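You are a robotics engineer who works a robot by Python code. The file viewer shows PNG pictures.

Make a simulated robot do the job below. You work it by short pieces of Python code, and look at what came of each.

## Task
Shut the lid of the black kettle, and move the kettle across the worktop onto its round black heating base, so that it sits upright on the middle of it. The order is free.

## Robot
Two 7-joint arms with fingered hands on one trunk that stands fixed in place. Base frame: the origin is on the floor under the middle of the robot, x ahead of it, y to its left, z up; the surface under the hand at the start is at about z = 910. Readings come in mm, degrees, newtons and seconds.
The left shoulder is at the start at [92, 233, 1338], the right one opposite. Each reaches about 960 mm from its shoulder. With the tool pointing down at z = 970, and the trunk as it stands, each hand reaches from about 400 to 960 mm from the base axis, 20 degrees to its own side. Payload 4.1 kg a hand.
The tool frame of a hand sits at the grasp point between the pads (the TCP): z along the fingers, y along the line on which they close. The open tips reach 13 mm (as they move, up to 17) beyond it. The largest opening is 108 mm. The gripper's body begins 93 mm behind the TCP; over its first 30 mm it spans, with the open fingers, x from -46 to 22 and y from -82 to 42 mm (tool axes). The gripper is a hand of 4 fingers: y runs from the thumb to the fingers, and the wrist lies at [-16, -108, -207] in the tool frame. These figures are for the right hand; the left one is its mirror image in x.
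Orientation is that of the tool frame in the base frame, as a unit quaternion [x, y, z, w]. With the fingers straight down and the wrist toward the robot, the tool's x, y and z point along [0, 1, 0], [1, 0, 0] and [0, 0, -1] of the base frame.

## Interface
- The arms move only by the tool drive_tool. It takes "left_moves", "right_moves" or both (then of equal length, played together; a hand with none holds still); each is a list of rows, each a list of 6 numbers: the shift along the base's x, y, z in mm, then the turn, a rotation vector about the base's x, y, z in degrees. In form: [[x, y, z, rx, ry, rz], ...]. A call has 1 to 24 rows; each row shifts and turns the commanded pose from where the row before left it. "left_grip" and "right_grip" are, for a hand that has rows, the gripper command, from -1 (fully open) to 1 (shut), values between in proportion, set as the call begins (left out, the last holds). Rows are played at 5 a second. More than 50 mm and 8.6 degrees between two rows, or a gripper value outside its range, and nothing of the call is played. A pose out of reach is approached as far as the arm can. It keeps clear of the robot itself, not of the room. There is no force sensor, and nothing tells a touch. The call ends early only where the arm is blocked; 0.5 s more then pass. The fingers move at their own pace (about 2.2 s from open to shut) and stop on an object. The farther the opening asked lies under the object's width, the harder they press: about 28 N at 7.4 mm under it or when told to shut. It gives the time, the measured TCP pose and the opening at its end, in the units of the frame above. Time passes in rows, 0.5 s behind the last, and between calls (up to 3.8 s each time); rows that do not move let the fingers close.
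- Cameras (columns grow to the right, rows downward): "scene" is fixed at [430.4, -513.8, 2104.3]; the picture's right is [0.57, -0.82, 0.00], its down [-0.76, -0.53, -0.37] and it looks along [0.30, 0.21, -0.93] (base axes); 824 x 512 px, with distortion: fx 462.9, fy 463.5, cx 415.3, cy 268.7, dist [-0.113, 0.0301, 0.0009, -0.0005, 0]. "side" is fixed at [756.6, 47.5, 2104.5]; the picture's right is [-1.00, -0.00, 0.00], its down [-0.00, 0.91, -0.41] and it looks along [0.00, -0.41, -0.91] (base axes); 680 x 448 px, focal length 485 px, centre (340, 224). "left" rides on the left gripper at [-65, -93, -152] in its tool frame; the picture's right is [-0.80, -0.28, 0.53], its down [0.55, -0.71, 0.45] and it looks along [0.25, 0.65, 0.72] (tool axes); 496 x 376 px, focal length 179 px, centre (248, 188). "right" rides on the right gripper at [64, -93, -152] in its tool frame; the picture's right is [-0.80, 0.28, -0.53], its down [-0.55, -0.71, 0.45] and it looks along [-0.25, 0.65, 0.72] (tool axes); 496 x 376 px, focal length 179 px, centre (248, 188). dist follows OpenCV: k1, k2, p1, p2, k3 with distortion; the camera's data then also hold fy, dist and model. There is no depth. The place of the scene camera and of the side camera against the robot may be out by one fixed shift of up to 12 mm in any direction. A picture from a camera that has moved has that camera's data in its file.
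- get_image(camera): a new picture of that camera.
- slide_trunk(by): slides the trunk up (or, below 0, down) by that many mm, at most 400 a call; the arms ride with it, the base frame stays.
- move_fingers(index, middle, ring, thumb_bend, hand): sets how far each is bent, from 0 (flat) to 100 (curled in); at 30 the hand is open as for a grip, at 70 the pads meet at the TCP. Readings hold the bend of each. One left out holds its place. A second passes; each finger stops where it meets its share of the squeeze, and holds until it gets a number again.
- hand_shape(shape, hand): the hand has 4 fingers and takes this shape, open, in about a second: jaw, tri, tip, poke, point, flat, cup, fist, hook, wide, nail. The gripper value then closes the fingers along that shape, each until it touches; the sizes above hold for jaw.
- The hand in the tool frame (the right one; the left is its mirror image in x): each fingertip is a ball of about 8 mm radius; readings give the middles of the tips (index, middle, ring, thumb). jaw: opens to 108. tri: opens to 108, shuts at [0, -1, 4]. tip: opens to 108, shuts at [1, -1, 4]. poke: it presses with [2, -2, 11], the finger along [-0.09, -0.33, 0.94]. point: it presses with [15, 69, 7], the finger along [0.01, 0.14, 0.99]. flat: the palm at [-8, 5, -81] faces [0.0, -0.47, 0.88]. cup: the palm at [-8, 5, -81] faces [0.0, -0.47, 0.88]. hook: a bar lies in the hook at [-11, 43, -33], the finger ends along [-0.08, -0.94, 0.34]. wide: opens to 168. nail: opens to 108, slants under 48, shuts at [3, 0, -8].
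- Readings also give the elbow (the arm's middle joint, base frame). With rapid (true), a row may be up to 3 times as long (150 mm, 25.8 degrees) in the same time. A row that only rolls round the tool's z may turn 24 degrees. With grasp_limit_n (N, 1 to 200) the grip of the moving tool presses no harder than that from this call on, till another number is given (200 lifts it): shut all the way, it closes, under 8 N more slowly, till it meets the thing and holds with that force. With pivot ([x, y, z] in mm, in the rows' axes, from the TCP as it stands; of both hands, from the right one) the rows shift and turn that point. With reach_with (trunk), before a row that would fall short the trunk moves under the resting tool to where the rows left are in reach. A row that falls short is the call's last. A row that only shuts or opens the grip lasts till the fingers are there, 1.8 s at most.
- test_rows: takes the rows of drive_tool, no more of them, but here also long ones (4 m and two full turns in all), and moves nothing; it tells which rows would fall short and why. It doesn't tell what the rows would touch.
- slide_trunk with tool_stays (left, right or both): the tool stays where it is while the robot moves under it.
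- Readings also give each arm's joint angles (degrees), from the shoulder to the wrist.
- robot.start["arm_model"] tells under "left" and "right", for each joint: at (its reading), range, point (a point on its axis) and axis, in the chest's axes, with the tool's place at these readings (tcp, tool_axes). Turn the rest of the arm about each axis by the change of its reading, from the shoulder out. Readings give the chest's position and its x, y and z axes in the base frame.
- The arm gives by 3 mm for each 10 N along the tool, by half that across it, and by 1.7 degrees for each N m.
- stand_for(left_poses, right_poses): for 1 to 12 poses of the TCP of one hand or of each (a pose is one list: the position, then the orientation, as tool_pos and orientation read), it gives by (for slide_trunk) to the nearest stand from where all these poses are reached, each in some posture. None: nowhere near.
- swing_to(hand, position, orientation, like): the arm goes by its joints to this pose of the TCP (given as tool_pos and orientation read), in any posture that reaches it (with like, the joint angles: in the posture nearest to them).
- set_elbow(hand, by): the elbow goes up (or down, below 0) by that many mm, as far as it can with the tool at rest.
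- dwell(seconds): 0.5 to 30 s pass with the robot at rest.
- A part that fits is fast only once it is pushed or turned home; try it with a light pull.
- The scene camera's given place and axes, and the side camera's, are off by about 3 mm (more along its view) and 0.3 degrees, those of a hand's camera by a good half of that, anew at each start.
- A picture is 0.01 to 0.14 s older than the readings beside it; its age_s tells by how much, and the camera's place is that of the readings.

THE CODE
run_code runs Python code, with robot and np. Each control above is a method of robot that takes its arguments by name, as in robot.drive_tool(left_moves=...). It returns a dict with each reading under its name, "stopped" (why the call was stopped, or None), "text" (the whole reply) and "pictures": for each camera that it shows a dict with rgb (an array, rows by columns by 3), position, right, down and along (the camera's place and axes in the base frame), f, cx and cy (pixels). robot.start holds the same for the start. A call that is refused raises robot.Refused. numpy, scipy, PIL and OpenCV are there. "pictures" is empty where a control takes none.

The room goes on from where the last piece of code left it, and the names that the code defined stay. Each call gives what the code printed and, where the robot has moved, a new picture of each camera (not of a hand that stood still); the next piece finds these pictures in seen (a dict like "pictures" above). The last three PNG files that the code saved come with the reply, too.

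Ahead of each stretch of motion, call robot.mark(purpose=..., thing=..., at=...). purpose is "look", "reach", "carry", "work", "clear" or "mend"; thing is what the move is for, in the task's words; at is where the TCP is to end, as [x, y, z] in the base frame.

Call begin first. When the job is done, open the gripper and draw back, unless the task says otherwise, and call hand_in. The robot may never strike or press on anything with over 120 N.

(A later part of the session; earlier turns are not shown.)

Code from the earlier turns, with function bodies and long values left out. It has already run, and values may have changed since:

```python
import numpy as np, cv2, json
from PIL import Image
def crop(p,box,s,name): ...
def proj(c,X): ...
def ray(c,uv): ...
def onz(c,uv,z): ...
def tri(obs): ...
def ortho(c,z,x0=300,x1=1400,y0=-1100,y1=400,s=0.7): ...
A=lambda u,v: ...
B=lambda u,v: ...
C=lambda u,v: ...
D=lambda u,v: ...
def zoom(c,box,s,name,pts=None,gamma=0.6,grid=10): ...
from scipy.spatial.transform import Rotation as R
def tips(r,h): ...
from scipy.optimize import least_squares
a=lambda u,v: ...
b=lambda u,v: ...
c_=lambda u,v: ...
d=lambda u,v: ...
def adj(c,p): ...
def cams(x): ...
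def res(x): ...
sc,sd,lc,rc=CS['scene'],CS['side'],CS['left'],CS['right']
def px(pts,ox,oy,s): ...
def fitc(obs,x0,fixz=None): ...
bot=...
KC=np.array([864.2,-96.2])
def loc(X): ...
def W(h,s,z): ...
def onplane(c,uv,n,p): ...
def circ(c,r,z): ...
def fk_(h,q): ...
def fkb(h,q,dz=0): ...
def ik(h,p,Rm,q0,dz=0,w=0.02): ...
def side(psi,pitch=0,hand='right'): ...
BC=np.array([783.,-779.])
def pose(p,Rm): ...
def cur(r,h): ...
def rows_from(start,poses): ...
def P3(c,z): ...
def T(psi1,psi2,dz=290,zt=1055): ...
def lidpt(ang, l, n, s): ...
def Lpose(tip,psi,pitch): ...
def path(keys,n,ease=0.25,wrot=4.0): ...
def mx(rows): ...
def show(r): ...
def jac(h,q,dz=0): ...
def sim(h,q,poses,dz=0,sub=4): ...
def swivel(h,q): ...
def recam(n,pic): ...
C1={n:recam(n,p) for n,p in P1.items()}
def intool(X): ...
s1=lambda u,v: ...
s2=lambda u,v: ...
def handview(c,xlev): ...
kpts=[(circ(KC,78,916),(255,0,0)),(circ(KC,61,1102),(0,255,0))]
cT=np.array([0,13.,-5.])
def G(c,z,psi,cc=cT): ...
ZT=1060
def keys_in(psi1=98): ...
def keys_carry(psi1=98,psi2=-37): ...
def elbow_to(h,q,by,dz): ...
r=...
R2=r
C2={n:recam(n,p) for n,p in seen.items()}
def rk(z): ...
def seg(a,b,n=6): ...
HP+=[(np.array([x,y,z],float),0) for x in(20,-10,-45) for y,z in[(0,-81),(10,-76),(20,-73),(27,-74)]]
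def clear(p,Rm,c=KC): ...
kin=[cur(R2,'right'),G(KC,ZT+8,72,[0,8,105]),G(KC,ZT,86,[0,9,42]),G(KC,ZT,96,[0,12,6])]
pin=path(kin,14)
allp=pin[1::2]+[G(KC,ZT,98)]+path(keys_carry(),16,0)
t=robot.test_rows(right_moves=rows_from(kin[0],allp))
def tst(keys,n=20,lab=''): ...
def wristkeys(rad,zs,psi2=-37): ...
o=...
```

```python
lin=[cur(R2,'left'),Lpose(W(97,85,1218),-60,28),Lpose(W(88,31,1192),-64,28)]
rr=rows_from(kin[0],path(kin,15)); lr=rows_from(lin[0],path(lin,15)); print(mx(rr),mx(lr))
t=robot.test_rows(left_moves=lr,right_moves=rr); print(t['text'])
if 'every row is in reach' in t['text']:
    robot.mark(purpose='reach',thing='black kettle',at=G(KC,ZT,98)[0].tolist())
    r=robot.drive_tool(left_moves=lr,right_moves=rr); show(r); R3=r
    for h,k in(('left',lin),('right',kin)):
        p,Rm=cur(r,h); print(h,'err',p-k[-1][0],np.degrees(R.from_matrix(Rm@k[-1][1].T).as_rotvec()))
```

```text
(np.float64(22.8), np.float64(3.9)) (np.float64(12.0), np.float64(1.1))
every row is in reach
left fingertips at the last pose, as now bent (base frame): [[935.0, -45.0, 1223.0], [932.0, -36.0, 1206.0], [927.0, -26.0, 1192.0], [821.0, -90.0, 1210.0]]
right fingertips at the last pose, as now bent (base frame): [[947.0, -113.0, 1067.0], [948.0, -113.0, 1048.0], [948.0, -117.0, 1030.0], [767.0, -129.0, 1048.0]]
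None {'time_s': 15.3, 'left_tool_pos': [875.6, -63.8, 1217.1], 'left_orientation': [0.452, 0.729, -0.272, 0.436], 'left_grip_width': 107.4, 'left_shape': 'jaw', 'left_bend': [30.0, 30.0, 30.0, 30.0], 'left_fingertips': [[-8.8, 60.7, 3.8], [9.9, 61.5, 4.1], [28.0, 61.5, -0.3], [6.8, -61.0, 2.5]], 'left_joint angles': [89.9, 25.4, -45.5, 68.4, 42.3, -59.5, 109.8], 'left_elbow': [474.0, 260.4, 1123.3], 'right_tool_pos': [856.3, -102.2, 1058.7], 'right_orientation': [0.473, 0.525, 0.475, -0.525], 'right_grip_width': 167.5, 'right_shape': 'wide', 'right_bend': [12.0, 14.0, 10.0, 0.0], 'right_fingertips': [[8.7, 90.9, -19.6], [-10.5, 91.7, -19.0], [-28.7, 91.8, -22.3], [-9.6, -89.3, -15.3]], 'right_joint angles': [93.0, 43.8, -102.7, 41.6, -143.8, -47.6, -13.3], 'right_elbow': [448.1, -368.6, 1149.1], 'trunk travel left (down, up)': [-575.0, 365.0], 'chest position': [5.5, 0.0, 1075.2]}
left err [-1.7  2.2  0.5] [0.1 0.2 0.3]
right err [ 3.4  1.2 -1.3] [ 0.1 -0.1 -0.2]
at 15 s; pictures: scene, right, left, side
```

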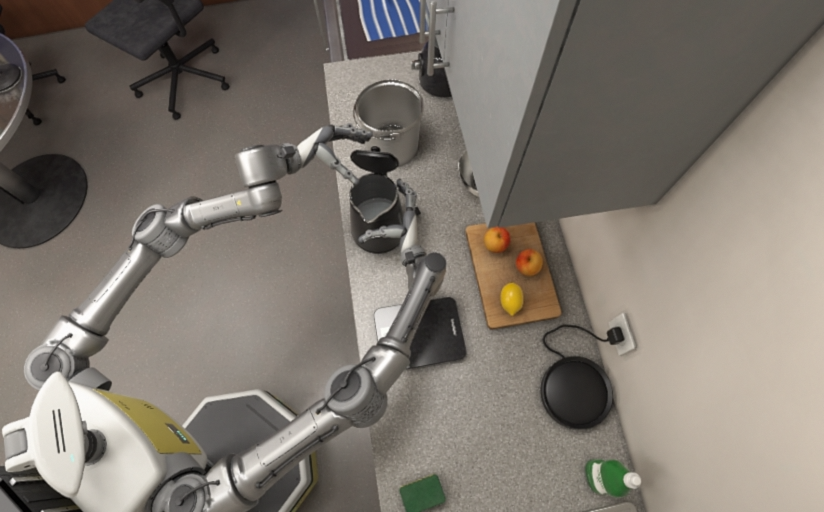

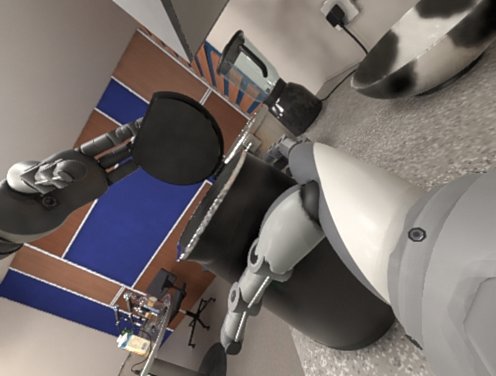

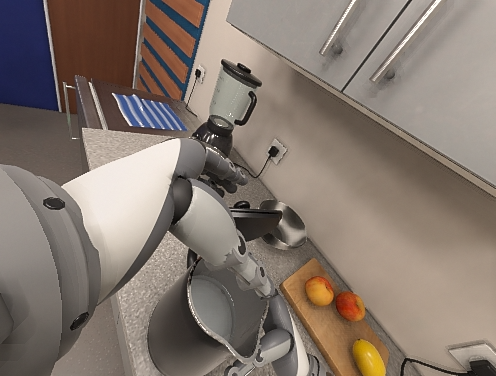

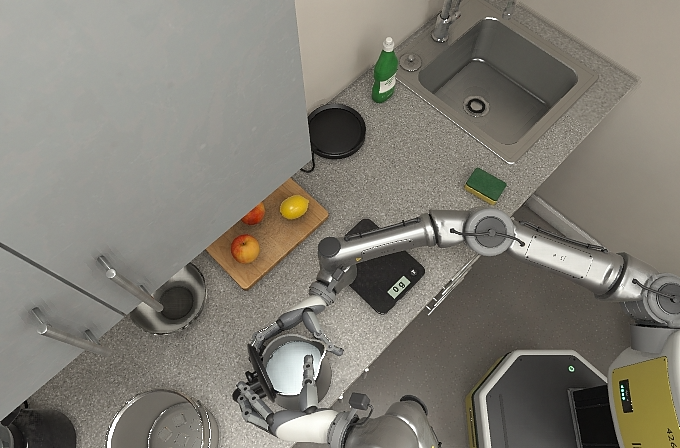

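```python
C3={n:recam(n,p) for n,p in seen.items()}
tl3,tr3=tips(R3,'left'),tips(R3,'right')
fe=(np.array([W(66,0,1106),W(72,-1.4,1190.7),W(47,39,1204),W(46,-36,1209),W(-79,0,1104)]),(0,255,255))
zoom(C3['right'],(110,80,410,360),4,'a.png',kpts+[fe,(tl3,(255,0,255)),(tr3,(255,0,255))],gamma=.5,grid=20)
zoom(C3['side'],(225,290,355,430),7,'b.png',kpts+[fe,(tl3,(255,0,255)),(tr3,(255,0,255))],gamma=.7)
zoom(C3['scene'],(320,115,440,265),7,'c.png',kpts+[fe,(tl3,(255,0,255)),(tr3,(255,0,255))],gamma=.7)
p,Rm=cur(R3,'right'); print(Rm.T@(P3(KC,ZT)-p),clear(p,Rm))
```

```text
[1.3 8.5 5.2] [10.2  8.1 10.4]
at 15 s; pictures: a.png, b.png, c.png
```

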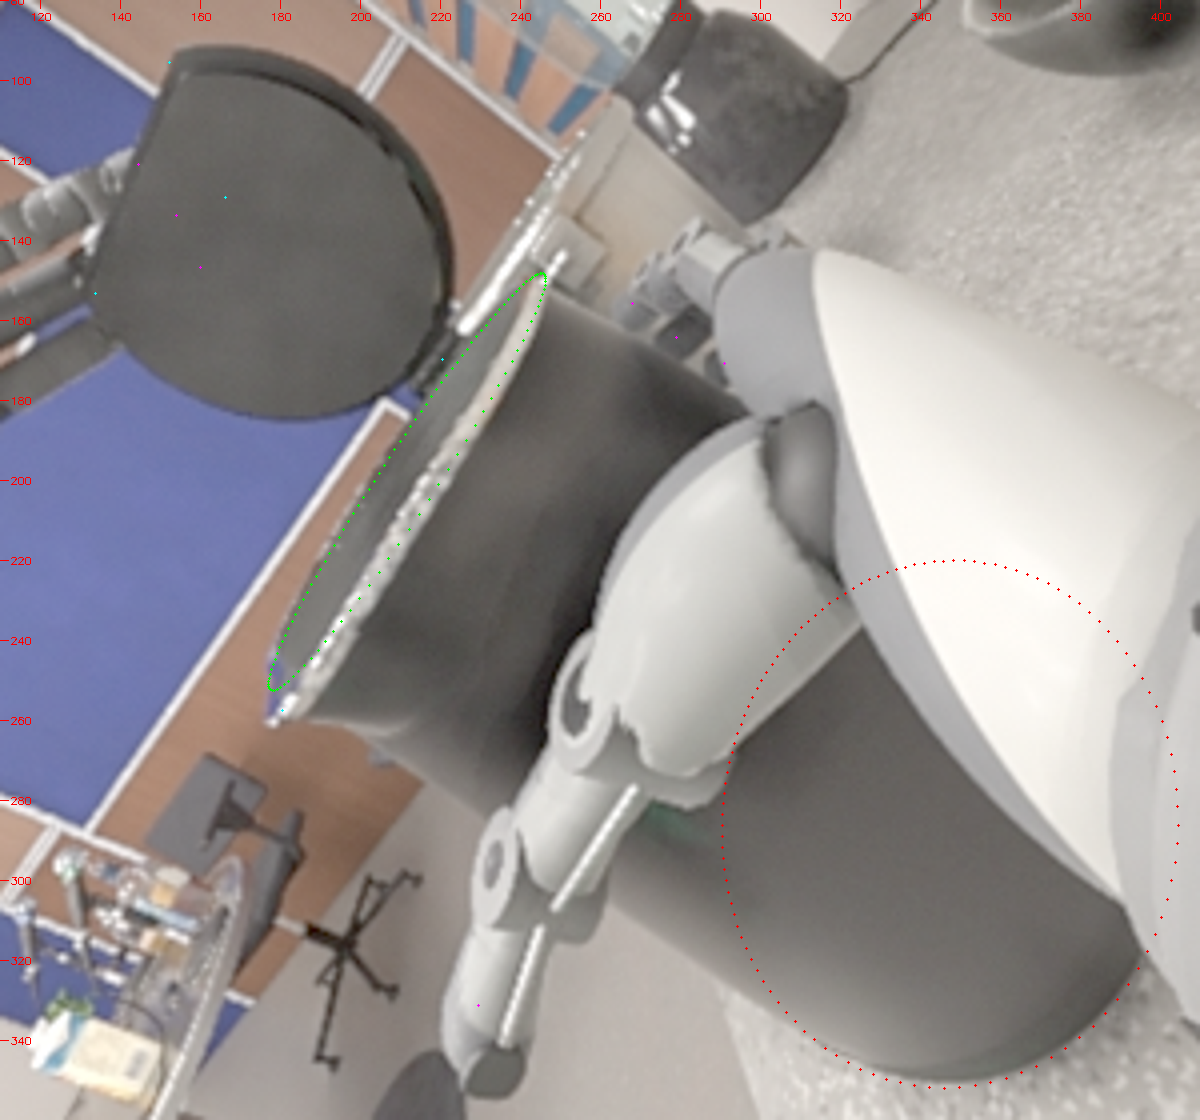

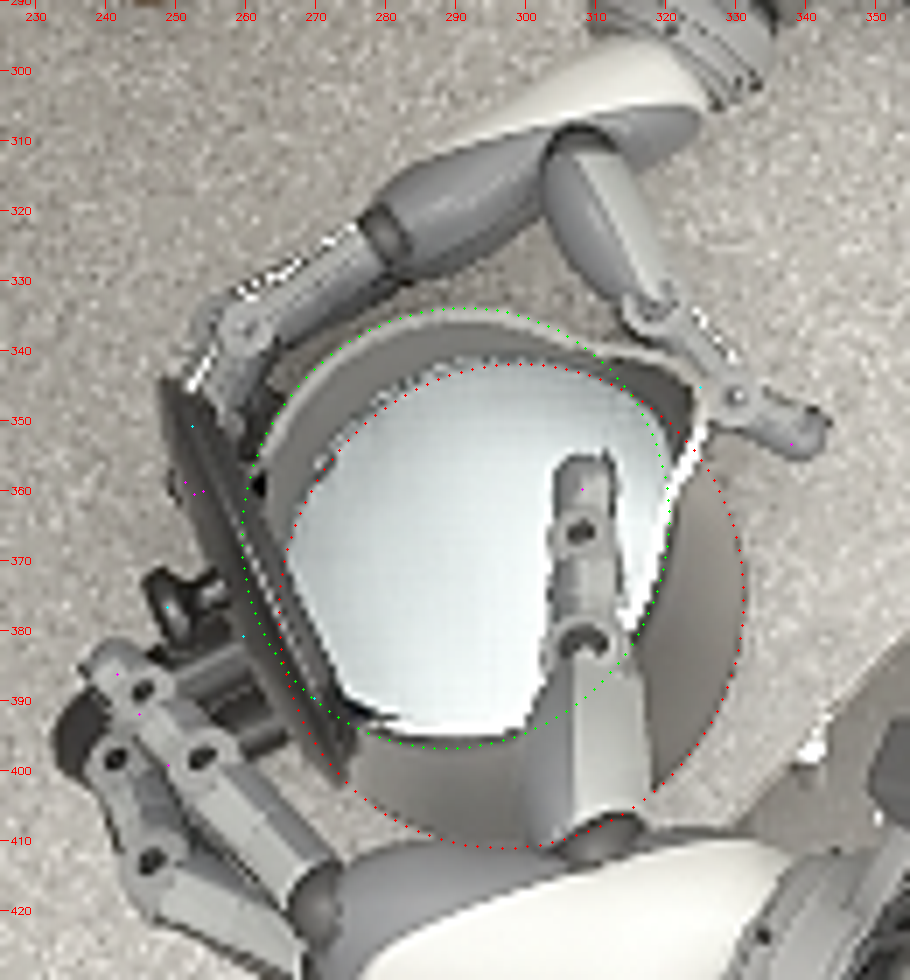

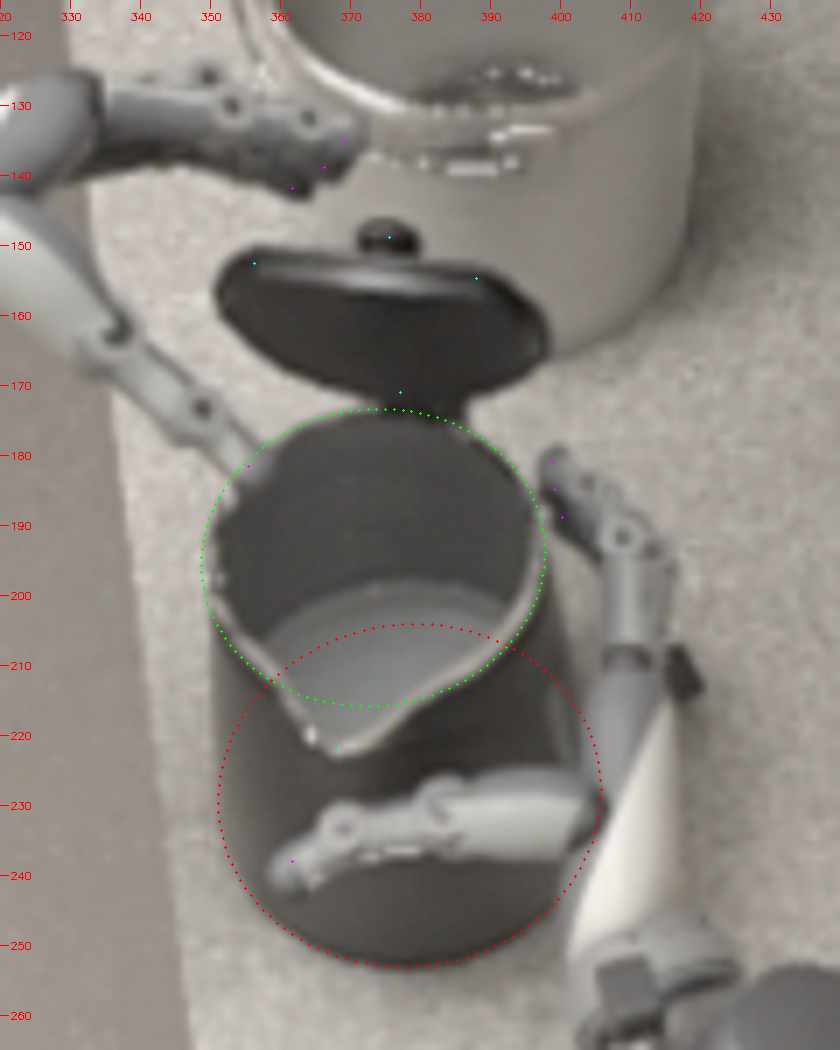

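```python
ZT=1062
gp=G(KC,ZT,98,[0,14,-4.5])
rr=rows_from(cur(R3,'right'),path([cur(R3,'right'),gp],3))
robot.mark(purpose='reach',thing='black kettle',at=gp[0].tolist())
r=robot.drive_tool(right_moves=rr); print(r['right_tool_pos'],gp[0],r['right_bend'])
r=robot.drive_tool(right_moves=[[0]*6]*2,right_grip=1); show(r); R4=r
```

```text
[848.3, -95.5, 1060.6] [ 849.7  -93.7 1062. ] [12.0, 14.0, 10.0, 0.0]
None {'time_s': 19.0, 'left_tool_pos': [877.6, -64.6, 1217.2], 'left_orientation': [0.452, 0.729, -0.272, 0.436], 'left_grip_width': 107.4, 'left_shape': 'jaw', 'left_bend': [30.0, 30.0, 30.0, 30.0], 'left_fingertips': [[-8.8, 60.7, 3.8], [9.9, 61.5, 4.1], [28.0, 61.5, -0.3], [6.8, -61.0, 2.5]], 'left_joint angles': [90.2, 25.4, -45.4, 68.2, 42.5, -59.6, 109.7], 'left_elbow': [473.5, 255.4, 1126.3], 'right_tool_pos': [848.7, -95.1, 1060.9], 'right_orientation': [-0.465, -0.533, -0.462, 0.534], 'right_grip_width': 130.3, 'right_shape': 'wide', 'right_bend': [25.0, 23.0, 20.0, 0.0], 'right_fingertips': [[8.8, 73.4, -4.0], [-9.0, 76.0, -5.1], [-26.4, 78.8, -11.9], [-7.0, -62.2, -0.5]], 'right_joint angles': [94.9, 42.7, -107.1, 40.5, -140.4, -50.6, -13.1], 'right_elbow': [447.9, -359.3, 1154.3], 'trunk travel left (down, up)': [-581.0, 359.0], 'chest position': [6.2, -1.2, 1071.5]}
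at 19 s; pictures: scene, right, side
```

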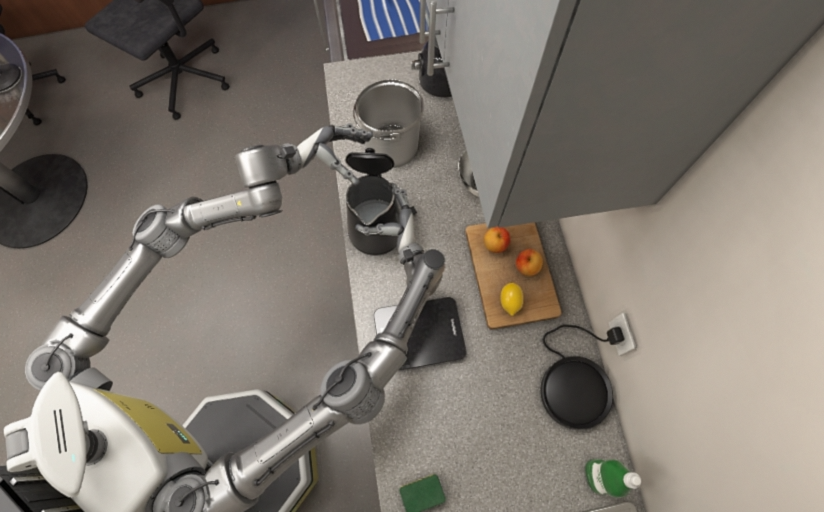

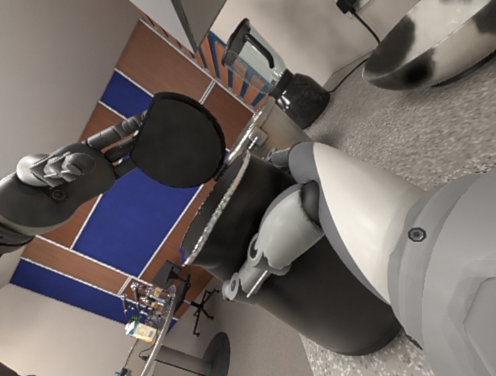

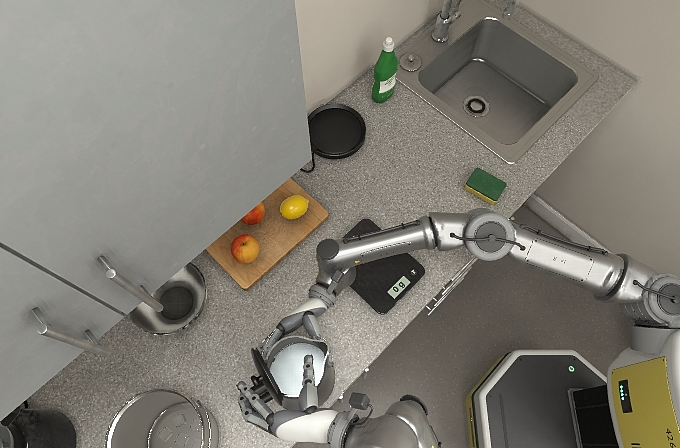

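```python
C4={n:recam(n,p) for n,p in seen.items()}
tl4,tr4=tips(R4,'left'),tips(R4,'right')
zoom(C4['right'],(110,80,410,360),4,'a.png',kpts+[fe,(tl4,(255,0,255)),(tr4,(255,0,255))],gamma=.5,grid=20)
zoom(C4['side'],(225,290,355,430),7,'b.png',kpts+[fe,(tl4,(255,0,255)),(tr4,(255,0,255))],gamma=.7)
zoom(C4['scene'],(320,115,440,265),7,'c.png',kpts+[fe,(tl4,(255,0,255)),(tr4,(255,0,255))],gamma=.7);
```

```text
at 19 s; pictures: a.png, b.png, c.png
```

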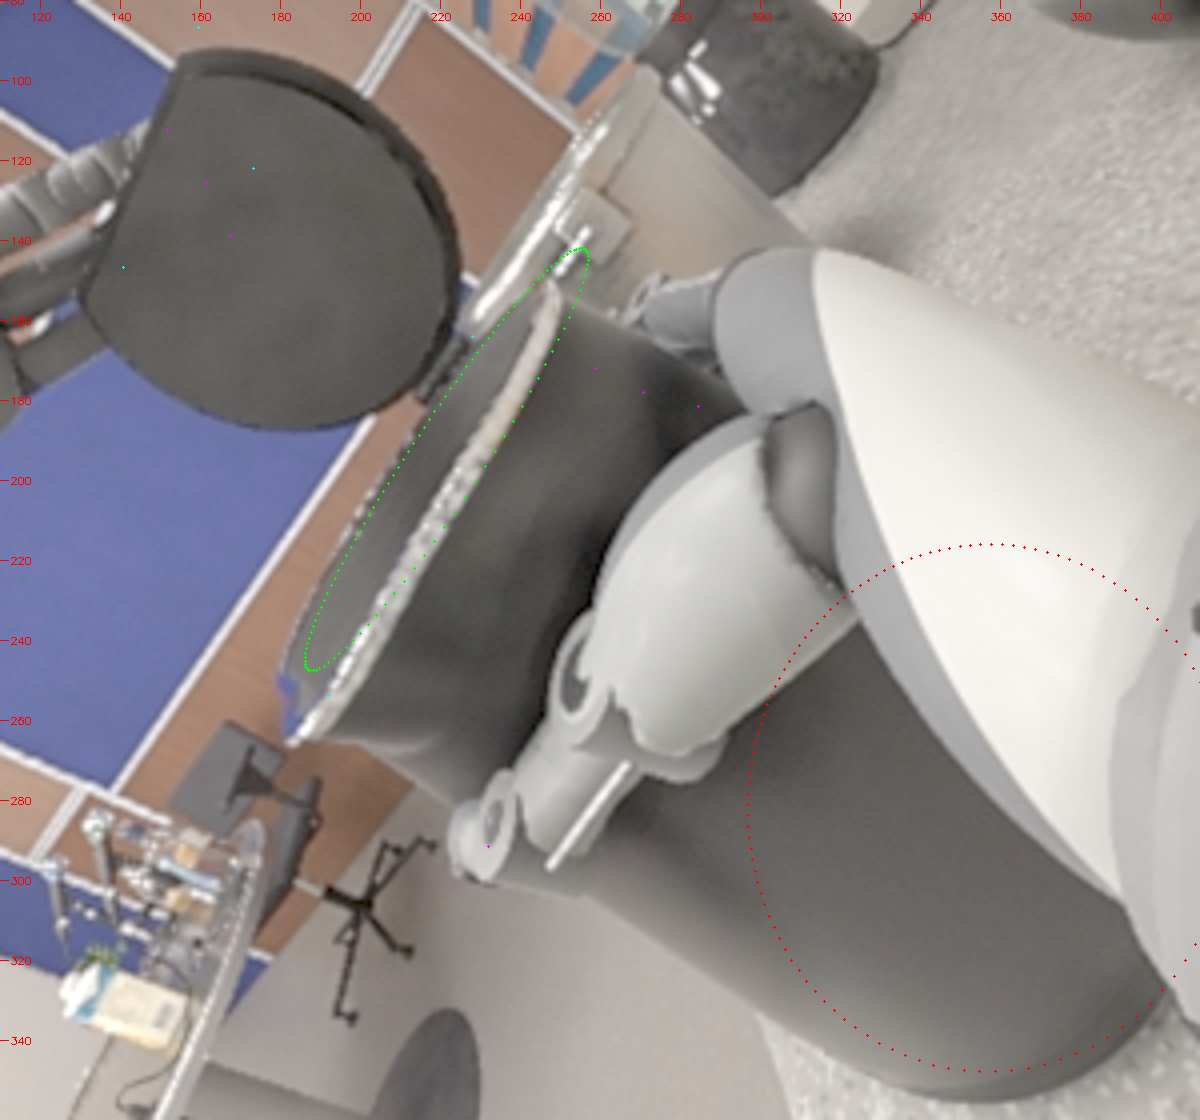

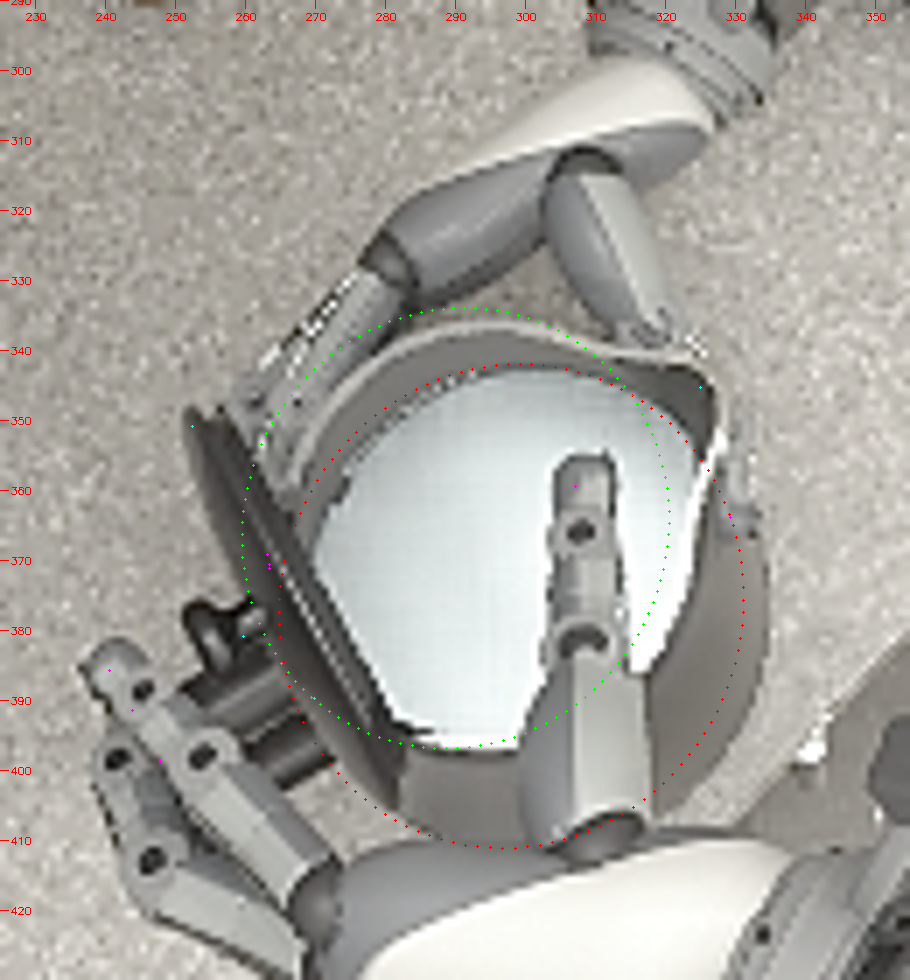

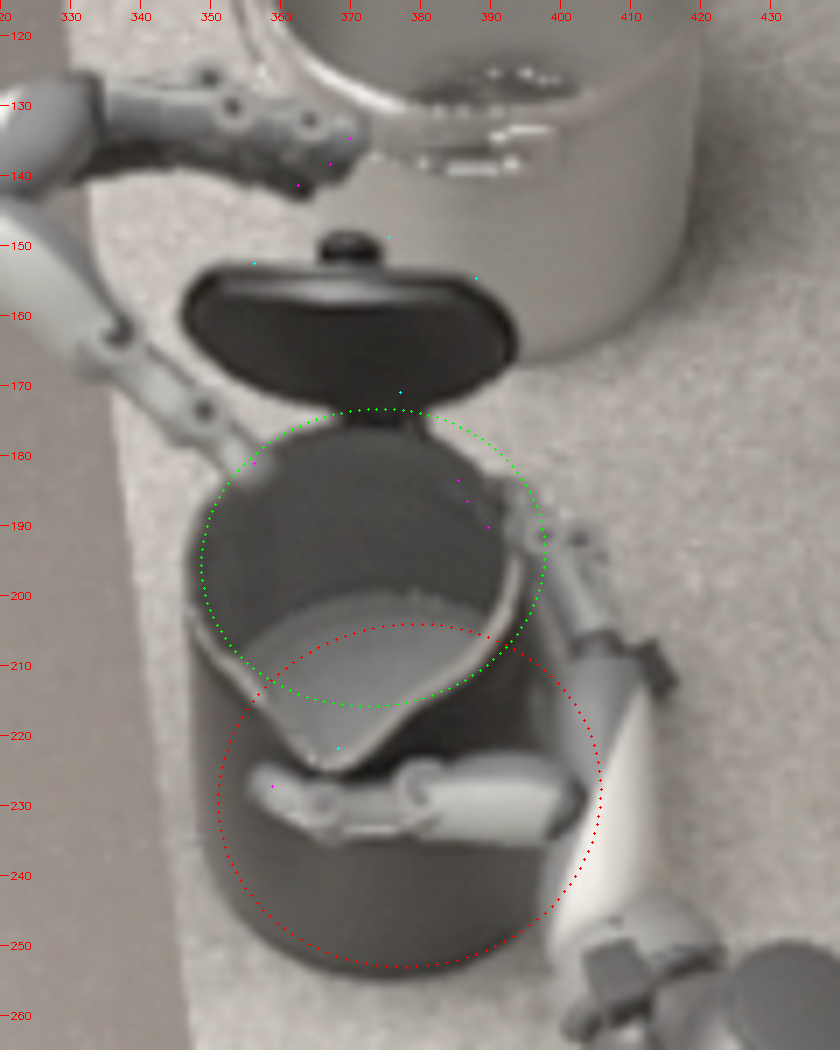

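```python
thf=np.radians(np.arange(0,360,.5))
def kc(r,z): return np.stack([r*np.cos(thf),r*np.sin(thf),np.full(len(thf),z)],-1)
# kettle frame: origin at foot centre on worktop (z=910), x toward the handle
KM={'bot':kc(78,6),'rim':kc(60.5,193),'spout':np.array([[-79.5,0,194.]]),'knobo':np.array([[72,0,280.7]])}
def kT(p): return R.from_euler('zyx',[p[3],0,0],degrees=True).as_matrix(), R.from_rotvec(np.radians([p[4],p[5],0])).as_matrix()
def kw(p,X):
    Rz,Rt=kT(p); return X@(Rt@Rz).T+p[:3]
def kfit(obs,p0,prior=(1e3,1e3,1e3,1e3,1e3,1e3)):
    p0=np.array(p0,float)
    def f(p):
        o=[]
        for c,nm,l in obs:
            uv=proj(c,kw(p,KM[nm]))
            for q in l:
                if len(uv)==1: o+=list(uv[0]-q)
                else:
                    i=np.argmin(np.linalg.norm(uv-q,axis=1)); t=uv[(i+1)%len(uv)]-uv[i-1]; t/=np.linalg.norm(t); d=q-uv[i]; o.append(d[0]*t[1]-d[1]*t[0])
        return np.r_[o,(p-p0)/prior]
    s=least_squares(f,p0,loss='soft_l1',diff_step=None,x_scale=1); return s.x,np.sqrt(np.mean(s.fun**2))
obs0=[(c,'bot',l) for c,l in bot]+[(sc,'knobo',[A(388,203)]),(sd,'knobo',[B(237,432)]),(sc,'spout',[A(335,715)]),(lc,'spout',[C(657,460)]),(rc,'spout',[D(365,630)])]
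print(kfit(obs0,[864,-96,910,28.5,0,0]))
obs=[(C4['scene'],'knobo',px([(350,247)],320,115,7)),(C4['scene'],'spout',px([(333,768)],320,115,7)),(C4['scene'],'bot',px([(205,850),(250,920),(320,965),(390,978),(470,968),(540,935)],320,115,7)),
(C4['side'],'knobo',px([(208,637)],225,290,7)),(C4['side'],'rim',px([(285,445),(350,378),(420,335),(490,320),(470,755)],225,290,7)),(C4['side'],'bot',px([(768,590),(750,690),(700,770),(660,810)],225,290,7)),
(C4['right'],'bot',px([(850,1050),(920,1090),(1000,1102),(1090,1080),(1160,1010)],110,80,4)),(C4['right'],'spout',px([(292,740)],110,80,4))]
kp4,e=kfit(obs,[856,-93,910,32,0,0]); print(kp4,e)
p,Rm=cur(R4,'right'); print('axis in tool',Rm.T@(kw(kp4,np.array([[0,0,151.]]))[0]-p), Rm.T@(tr4-p).T)
print(np.degrees(np.arctan2(*(tr4[:,:2]-kp4[:2]).T[::-1])),np.linalg.norm(tr4[:,:2]-kp4[:2],axis=1))
# hinge and lid in the kettle frame
def kloc(p,X):
    Rz,Rt=kT(p); return (np.asarray(X)-p[:3])@(Rt@Rz)
Rz,Rt=kT(kp4); n=(Rt@Rz)[:,1]
for uv in px([(445,368),(448,335),(135,185)],110,80,4): print(kloc(kp4,onplane(C4['right'],uv,n,kp4[:3])))
kp0=np.array([864.2,-96.2,910,28.5,0,0])
print('hinge',kloc(kp0,tri([(C3['right'],px([(440,365)],110,80,4)[0]),(C2['right'],px([(345,305)],150,160,6)[0]),(sc,px([(362,312)],335,135,8)[0])])[0]))
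print('lid corner +s',kloc(kp0,tri([(C3['right'],px([(88,295)],110,80,4)[0]),(C2['right'],px([(42,268)],150,160,6)[0]),(C1['left'],px([(655,195)],190,220,7)[0])])[0]))
print('lid corner -s',kloc(kp0,tri([(C3['right'],px([(170,82)],110,80,4)[0]),(C2['right'],px([(170,85)],150,160,6)[0]),(C1['left'],px([(900,222)],190,220,7)[0])])[0]))
```

```text
(array([863.5, -96.4, 911.1,  28.5,   0.2,   0.2]), np.float64(0.29766522720417543))
[857.8 -95.4 912.1  30.6  -0.6  -0.7] 0.6934866522178578
axis in tool [2.2 7.3 0.4] [[  8.8  -9.  -26.4  -7. ]
 [ 73.4  76.   78.8 -62.2]
 [ -4.   -5.1 -11.9  -0.5]]
[   5.8    5.    -0.5 -172.8] [64.5 67.1 70.5 71.2]
[ 59.5   0.  195.9]
[ 82.9   0.  199.6]
[ 49.5  -0.  295.2]
hinge [ 56.3  -4.9 197.4]
lid corner +s [ 43.6  38.6 295.5]
lid corner -s [ 42.5 -36.5 297.1]
at 19 s; pictures: none, as the robot has not moved
```

```python
kpl=np.array([856,-94.3,910,31.5,0,0])
def lidp(ang,l,n,s):
    a=np.radians(ang); return kw(kpl,np.array([[59-l*np.cos(a)+n*np.sin(a),s,197+l*np.sin(a)+n*np.cos(a)]]))[0]
sw=[cur(R4,'left')]+[Lpose(lidp(a,l,n,31),-63,pt) for a,l,n,pt in [(81,80,16,29),(65,80,15,32),(50,80,15,35),(35,80,15,38),(20,80,15,41),(8,80,14,43.5),(0,80,11,45)]]
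lp=path(sw,18,0.3); lr=rows_from(sw[0],lp); print(mx(lr))
for p,Rm in lp[::3]+[lp[-1]]: print(kloc(kpl,np.array(R4['left_fingertips'])@Rm.T+p).round().tolist())
t=robot.test_rows(left_moves=lr); print(t['text'])
if 'every row is in reach' in t['text']:
    robot.mark(purpose='work',thing='lid of the black kettle',at=sw[-1][0].tolist())
    r=robot.drive_tool(left_moves=lr); show(r); R5=r
    print(sw[-1][0],kloc(kpl,tips(r,'left')))
```

```text
(np.float64(11.2), np.float64(1.5))
[[92.0, 2.0, 313.0], [93.0, 10.0, 296.0], [95.0, 23.0, 282.0], [-29.0, 21.0, 300.0]]
[[69.0, 8.0, 310.0], [70.0, 17.0, 293.0], [71.0, 29.0, 280.0], [-52.0, 27.0, 297.0]]
[[36.0, 8.0, 305.0], [38.0, 18.0, 289.0], [39.0, 31.0, 276.0], [-85.0, 27.0, 292.0]]
[[7.0, 6.0, 289.0], [9.0, 17.0, 274.0], [10.0, 31.0, 262.0], [-113.0, 26.0, 277.0]]
[[-14.0, 4.0, 264.0], [-12.0, 16.0, 250.0], [-11.0, 31.0, 239.0], [-134.0, 25.0, 253.0]]
[[-23.0, 2.0, 238.0], [-21.0, 15.0, 224.0], [-20.0, 31.0, 214.0], [-143.0, 24.0, 228.0]]
[[-24.0, 2.0, 231.0], [-22.0, 15.0, 218.0], [-21.0, 31.0, 208.0], [-144.0, 24.0, 221.0]]
every row is in reach
left fingertips at the last pose, as now bent (base frame): [[834.0, -105.0, 1141.0], [829.0, -93.0, 1127.0], [822.0, -79.0, 1117.0], [719.0, -149.0, 1131.0]]
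None {'time_s': 23.2, 'left_tool_pos': [773.3, -125.0, 1139.6], 'left_orientation': [0.484, 0.786, -0.194, 0.333], 'left_grip_width': 106.4, 'left_shape': 'jaw', 'left_bend': [30.0, 31.0, 29.0, 30.0], 'left_fingertips': [[-8.8, 60.7, 3.8], [9.3, 59.8, 5.0], [25.3, 63.2, 0.1], [6.8, -61.0, 2.5]], 'left_joint angles': [89.3, 22.9, -51.8, 85.9, 39.7, -82.1, 116.8], 'left_elbow': [474.7, 239.9, 1108.1], 'right_tool_pos': [847.8, -95.2, 1061.4], 'right_orientation': [0.465, 0.535, 0.461, -0.535], 'right_grip_width': 128.5, 'right_shape': 'wide', 'right_bend': [24.0, 23.0, 21.0, 37.0], 'right_fingertips': [[8.7, 75.2, -3.7], [-8.2, 77.2, -6.8], [-27.9, 77.1, -9.7], [-7.8, -60.5, 0.6]], 'right_joint angles': [94.8, 42.3, -107.2, 39.6, -140.8, -51.4, -12.6], 'right_elbow': [448.5, -354.5, 1154.8], 'trunk travel left (down, up)': [-581.0, 359.0], 'chest position': [4.6, -0.2, 1071.4]}
[ 776.2 -124.6 1137.6] [[ -26.8    3.6  234.2]
 [ -26.5   15.5  220.5]
 [ -21.9   29.9  212.6]
 [-147.    24.6  221.9]]
at 23 s; pictures: scene, left, side
```

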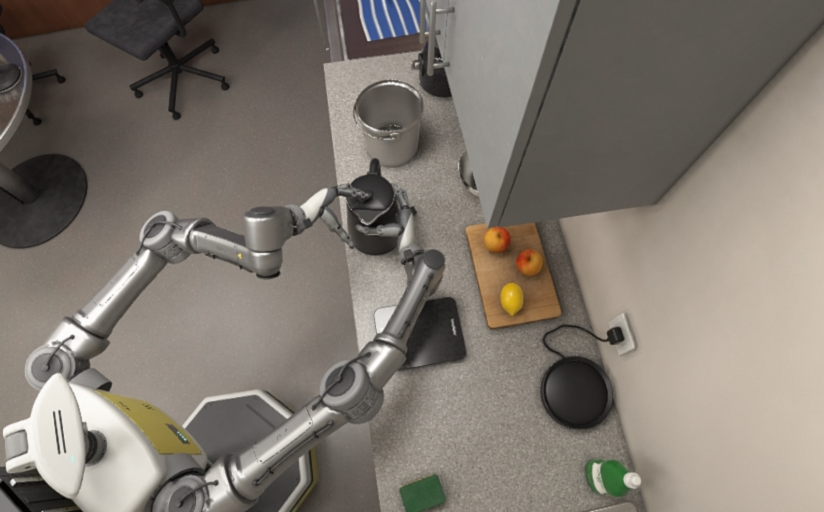

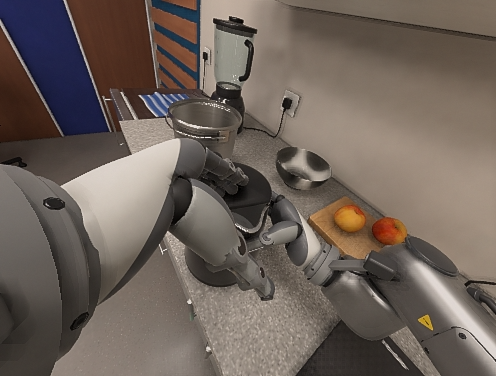

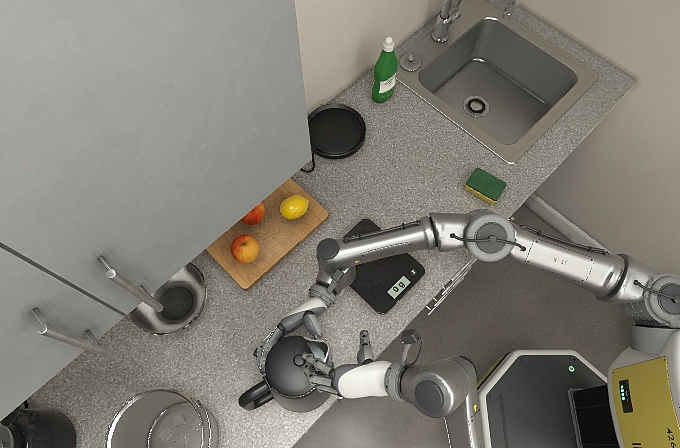

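```python
g=robot.get_image(camera='right'); print(g.keys()); pic=g['pictures']['right']
C5={n:recam(n,p) for n,p in seen.items()}; C5['right']=recam('right',pic)
zoom(C5['right'],(130,110,300,290),6,'a.png',gamma=.5,grid=20)
zoom(C5['left'],(170,140,320,300),6,'b.png',gamma=.5)
zoom(C5['scene'],(330,145,430,265),8,'c.png',gamma=.6);
```

```text
dict_keys(['stopped', 'text', 'taken', 'pictures'])
at 23 s; pictures: a.png, b.png, c.png
```

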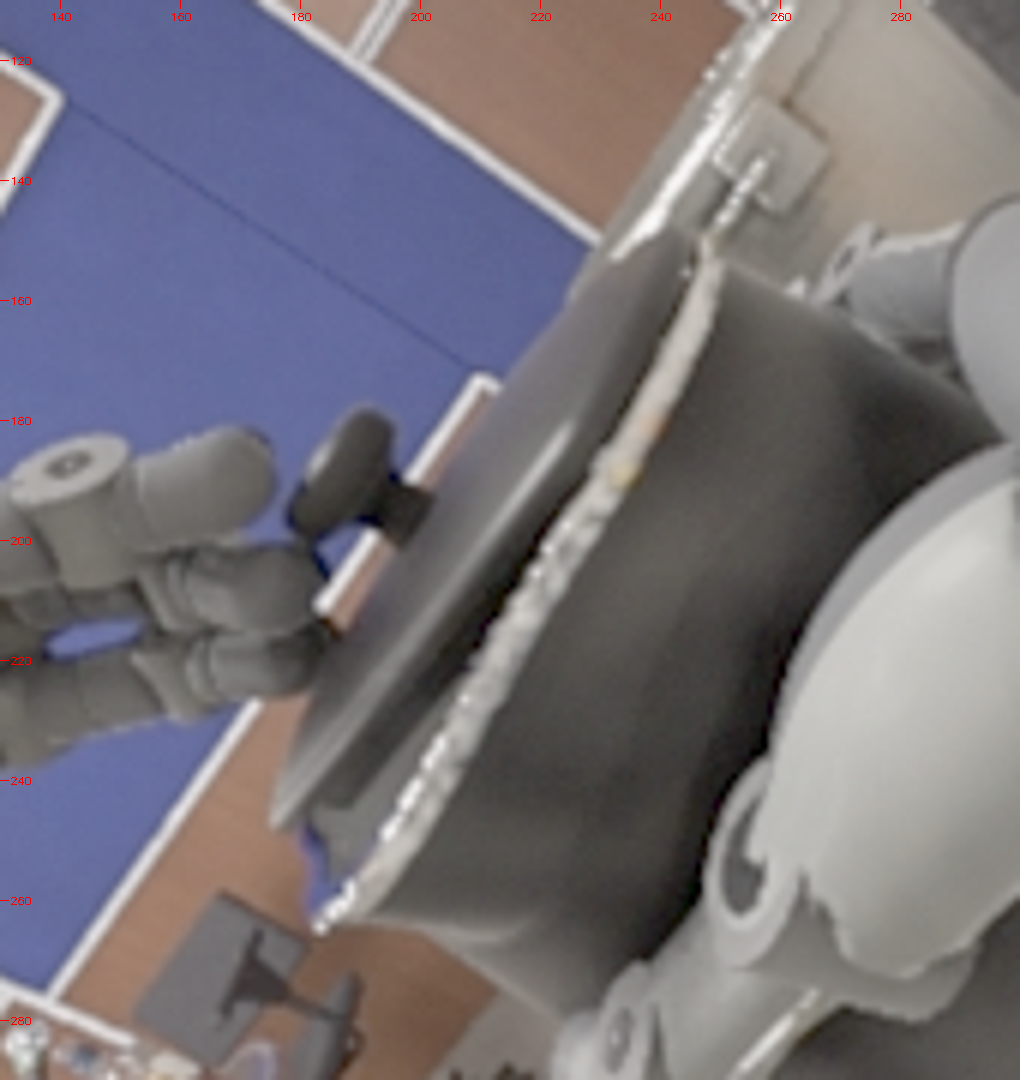

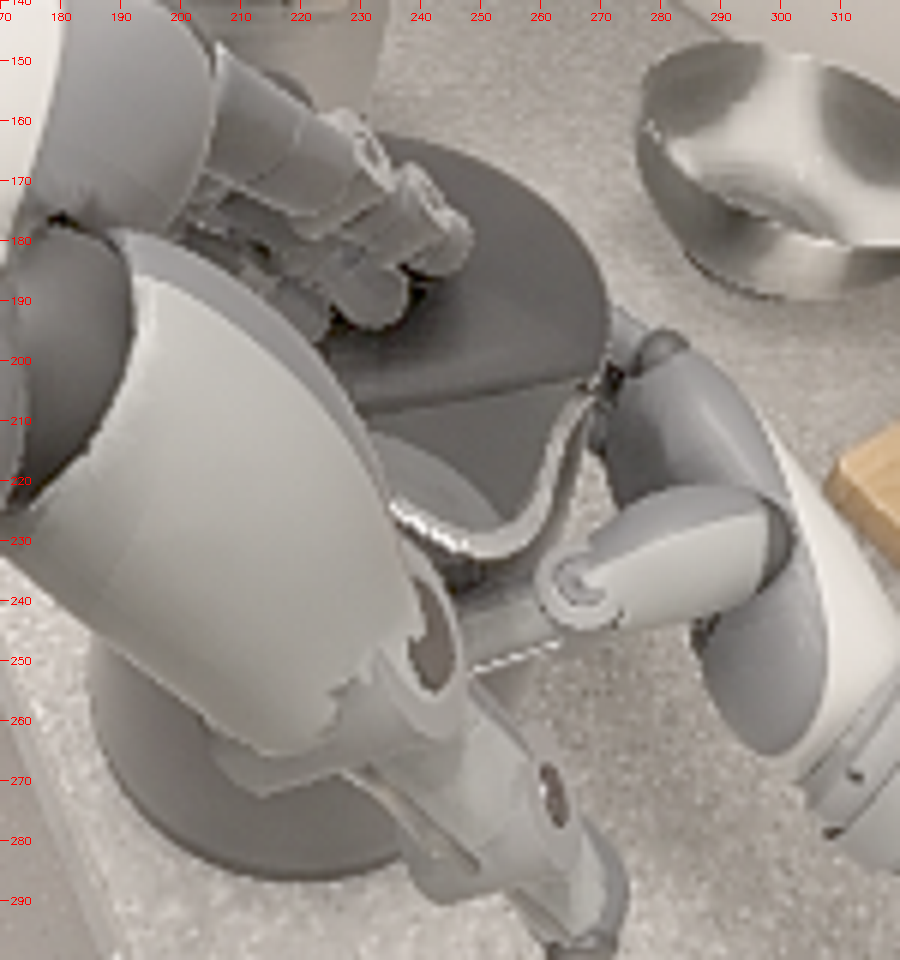

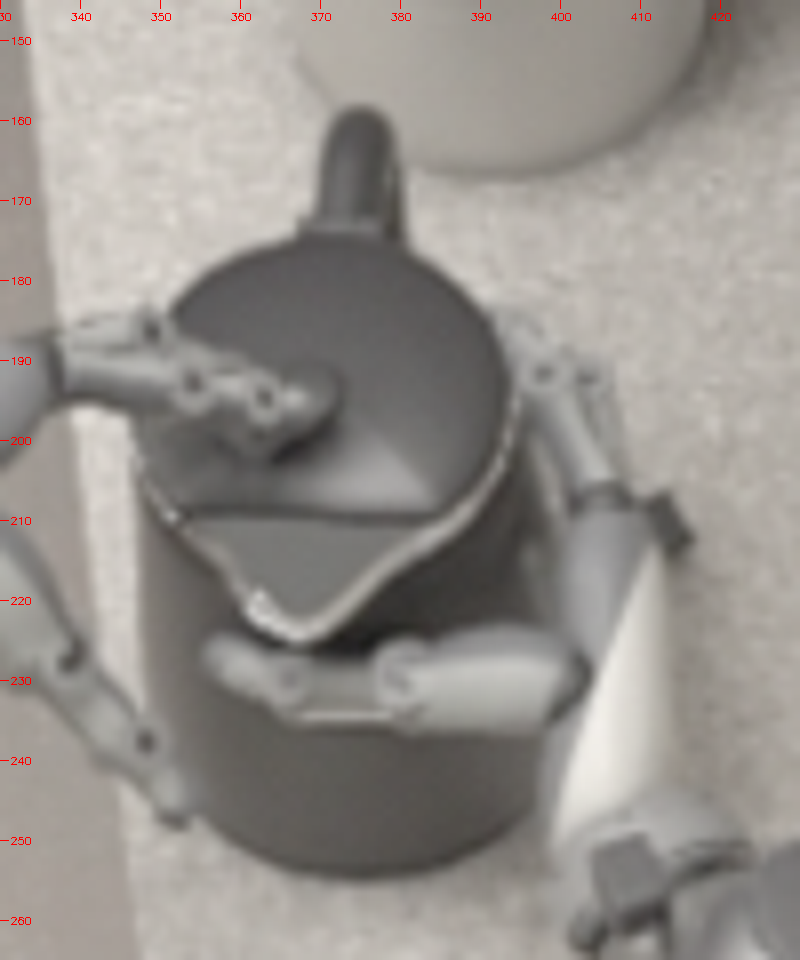

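```python
c=C5['right']; Rz,Rt=kT(kp4); Rk_=Rt@Rz; n=Rk_[:,1]
def onS(c,uv,s,kp=kp4):
    Rz,Rt=kT(kp); n=(Rt@Rz)[:,1]; return kloc(kp,onplane(c,uv,n,kp[:3]+s*n))
q=lambda u,v:np.array([u/6+130,v/6+110])
print('knob',onS(c,q(345,470),0),'spout',onS(c,q(320,930),0))
print('far corner',onS(c,q(273,825),38))
print('plug corner',onS(c,q(345,808),36))
X,e=tri([(c,q(273,825)),(C5['scene'],px([(185,515)],330,145,8)[0])]); print(kloc(kp4,X),e)
X,e=tri([(C5['left'],px([(590,378)],170,140,6)[0]),(C5['scene'],px([(440,520)],330,145,8)[0])]); print(kloc(kp4,X),e)
def lidmodel(ang):
    t=np.radians(np.arange(-128,129,3)); l=np.r_[61-60*np.cos(t),np.full(20,99)]; s=np.r_[60*np.sin(t),np.linspace(-46,46,20)]
    a=np.radians(ang); return np.stack([59-l*np.cos(a),s,195+l*np.sin(a)],-1)
zoom(c,(130,110,300,290),6,'a.png',[(kw(kp4,KM['rim'][::6]),(0,255,0)),(kw(kp4,lidmodel(6)),(255,0,0))],gamma=.5,grid=20);
```

```text
knob [ -7.7   0.  216.8] spout [-79.3   0.  192. ]
far corner [-41.3  38.  197. ]
plug corner [-34.4  36.  188.6]
[-43.5  35.8 197.2] [array([-0.2,  0.5]), array([ 0.1, -0.1])]
[-37.7 -41.1 191.6] [array([-0.1, -0.3]), array([0. , 0.2])]
at 23 s; pictures: a.png
```

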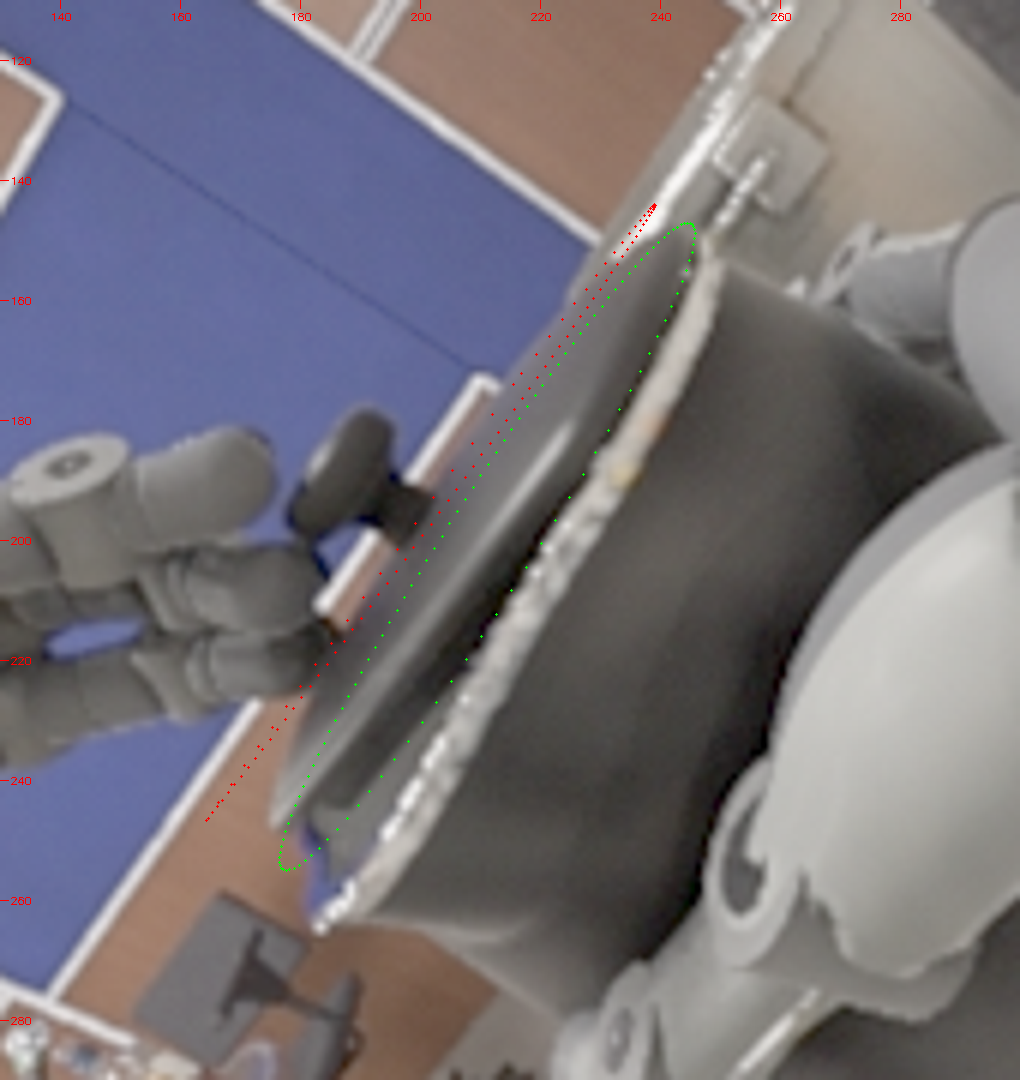

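```python
robot.mark(purpose='work',thing='lid of the black kettle',at=[776,-125,1132])
r=robot.drive_tool(left_moves=[[0.5,0,-3,0,0,0],[0.5,0,-3,0,0,0]]); show(r); R6=r
print(kloc(kpl,tips(r,'left')))
pic6=robot.get_image(camera='right')['pictures']['right']; c6=recam('right',pic6)
i1=zoom(C5['right'],(160,135,260,275),6,None,gamma=.5,grid=20); i2=zoom(c6,(160,135,260,275),6,None,gamma=.5,grid=20)
Image.fromarray(np.hstack([i1,i2])).save('a.png')
```

```text
None {'time_s': 24.1, 'left_tool_pos': [773.8, -124.4, 1138.3], 'left_orientation': [0.486, 0.785, -0.187, 0.336], 'left_grip_width': 104.9, 'left_shape': 'jaw', 'left_bend': [30.0, 31.0, 30.0, 31.0], 'left_fingertips': [[-8.8, 60.7, 3.8], [10.0, 59.9, 4.3], [24.7, 62.8, -1.2], [6.8, -61.0, 2.5]], 'left_joint angles': [88.9, 23.2, -53.1, 86.5, 38.8, -81.5, 117.6], 'left_elbow': [473.7, 243.5, 1114.5], 'right_tool_pos': [847.6, -95.3, 1061.5], 'right_orientation': [0.464, 0.536, 0.461, -0.535], 'right_grip_width': 128.6, 'right_shape': 'wide', 'right_bend': [24.0, 23.0, 21.0, 37.0], 'right_fingertips': [[8.8, 75.2, -5.2], [-8.2, 77.2, -6.8], [-27.9, 77.1, -9.7], [-7.8, -60.5, 0.6]], 'right_joint angles': [94.1, 41.9, -107.0, 39.0, -140.8, -51.8, -12.9], 'right_elbow': [449.5, -355.4, 1154.2], 'trunk travel left (down, up)': [-581.0, 359.0], 'chest position': [5.2, -0.8, 1076.1]}
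[[ -26.1    3.9  233.9]
 [ -25.5   16.8  220.2]
 [ -21.3   30.8  213.7]
 [-146.2   24.8  219.7]]
at 24 s; pictures: scene, side, a.png
```

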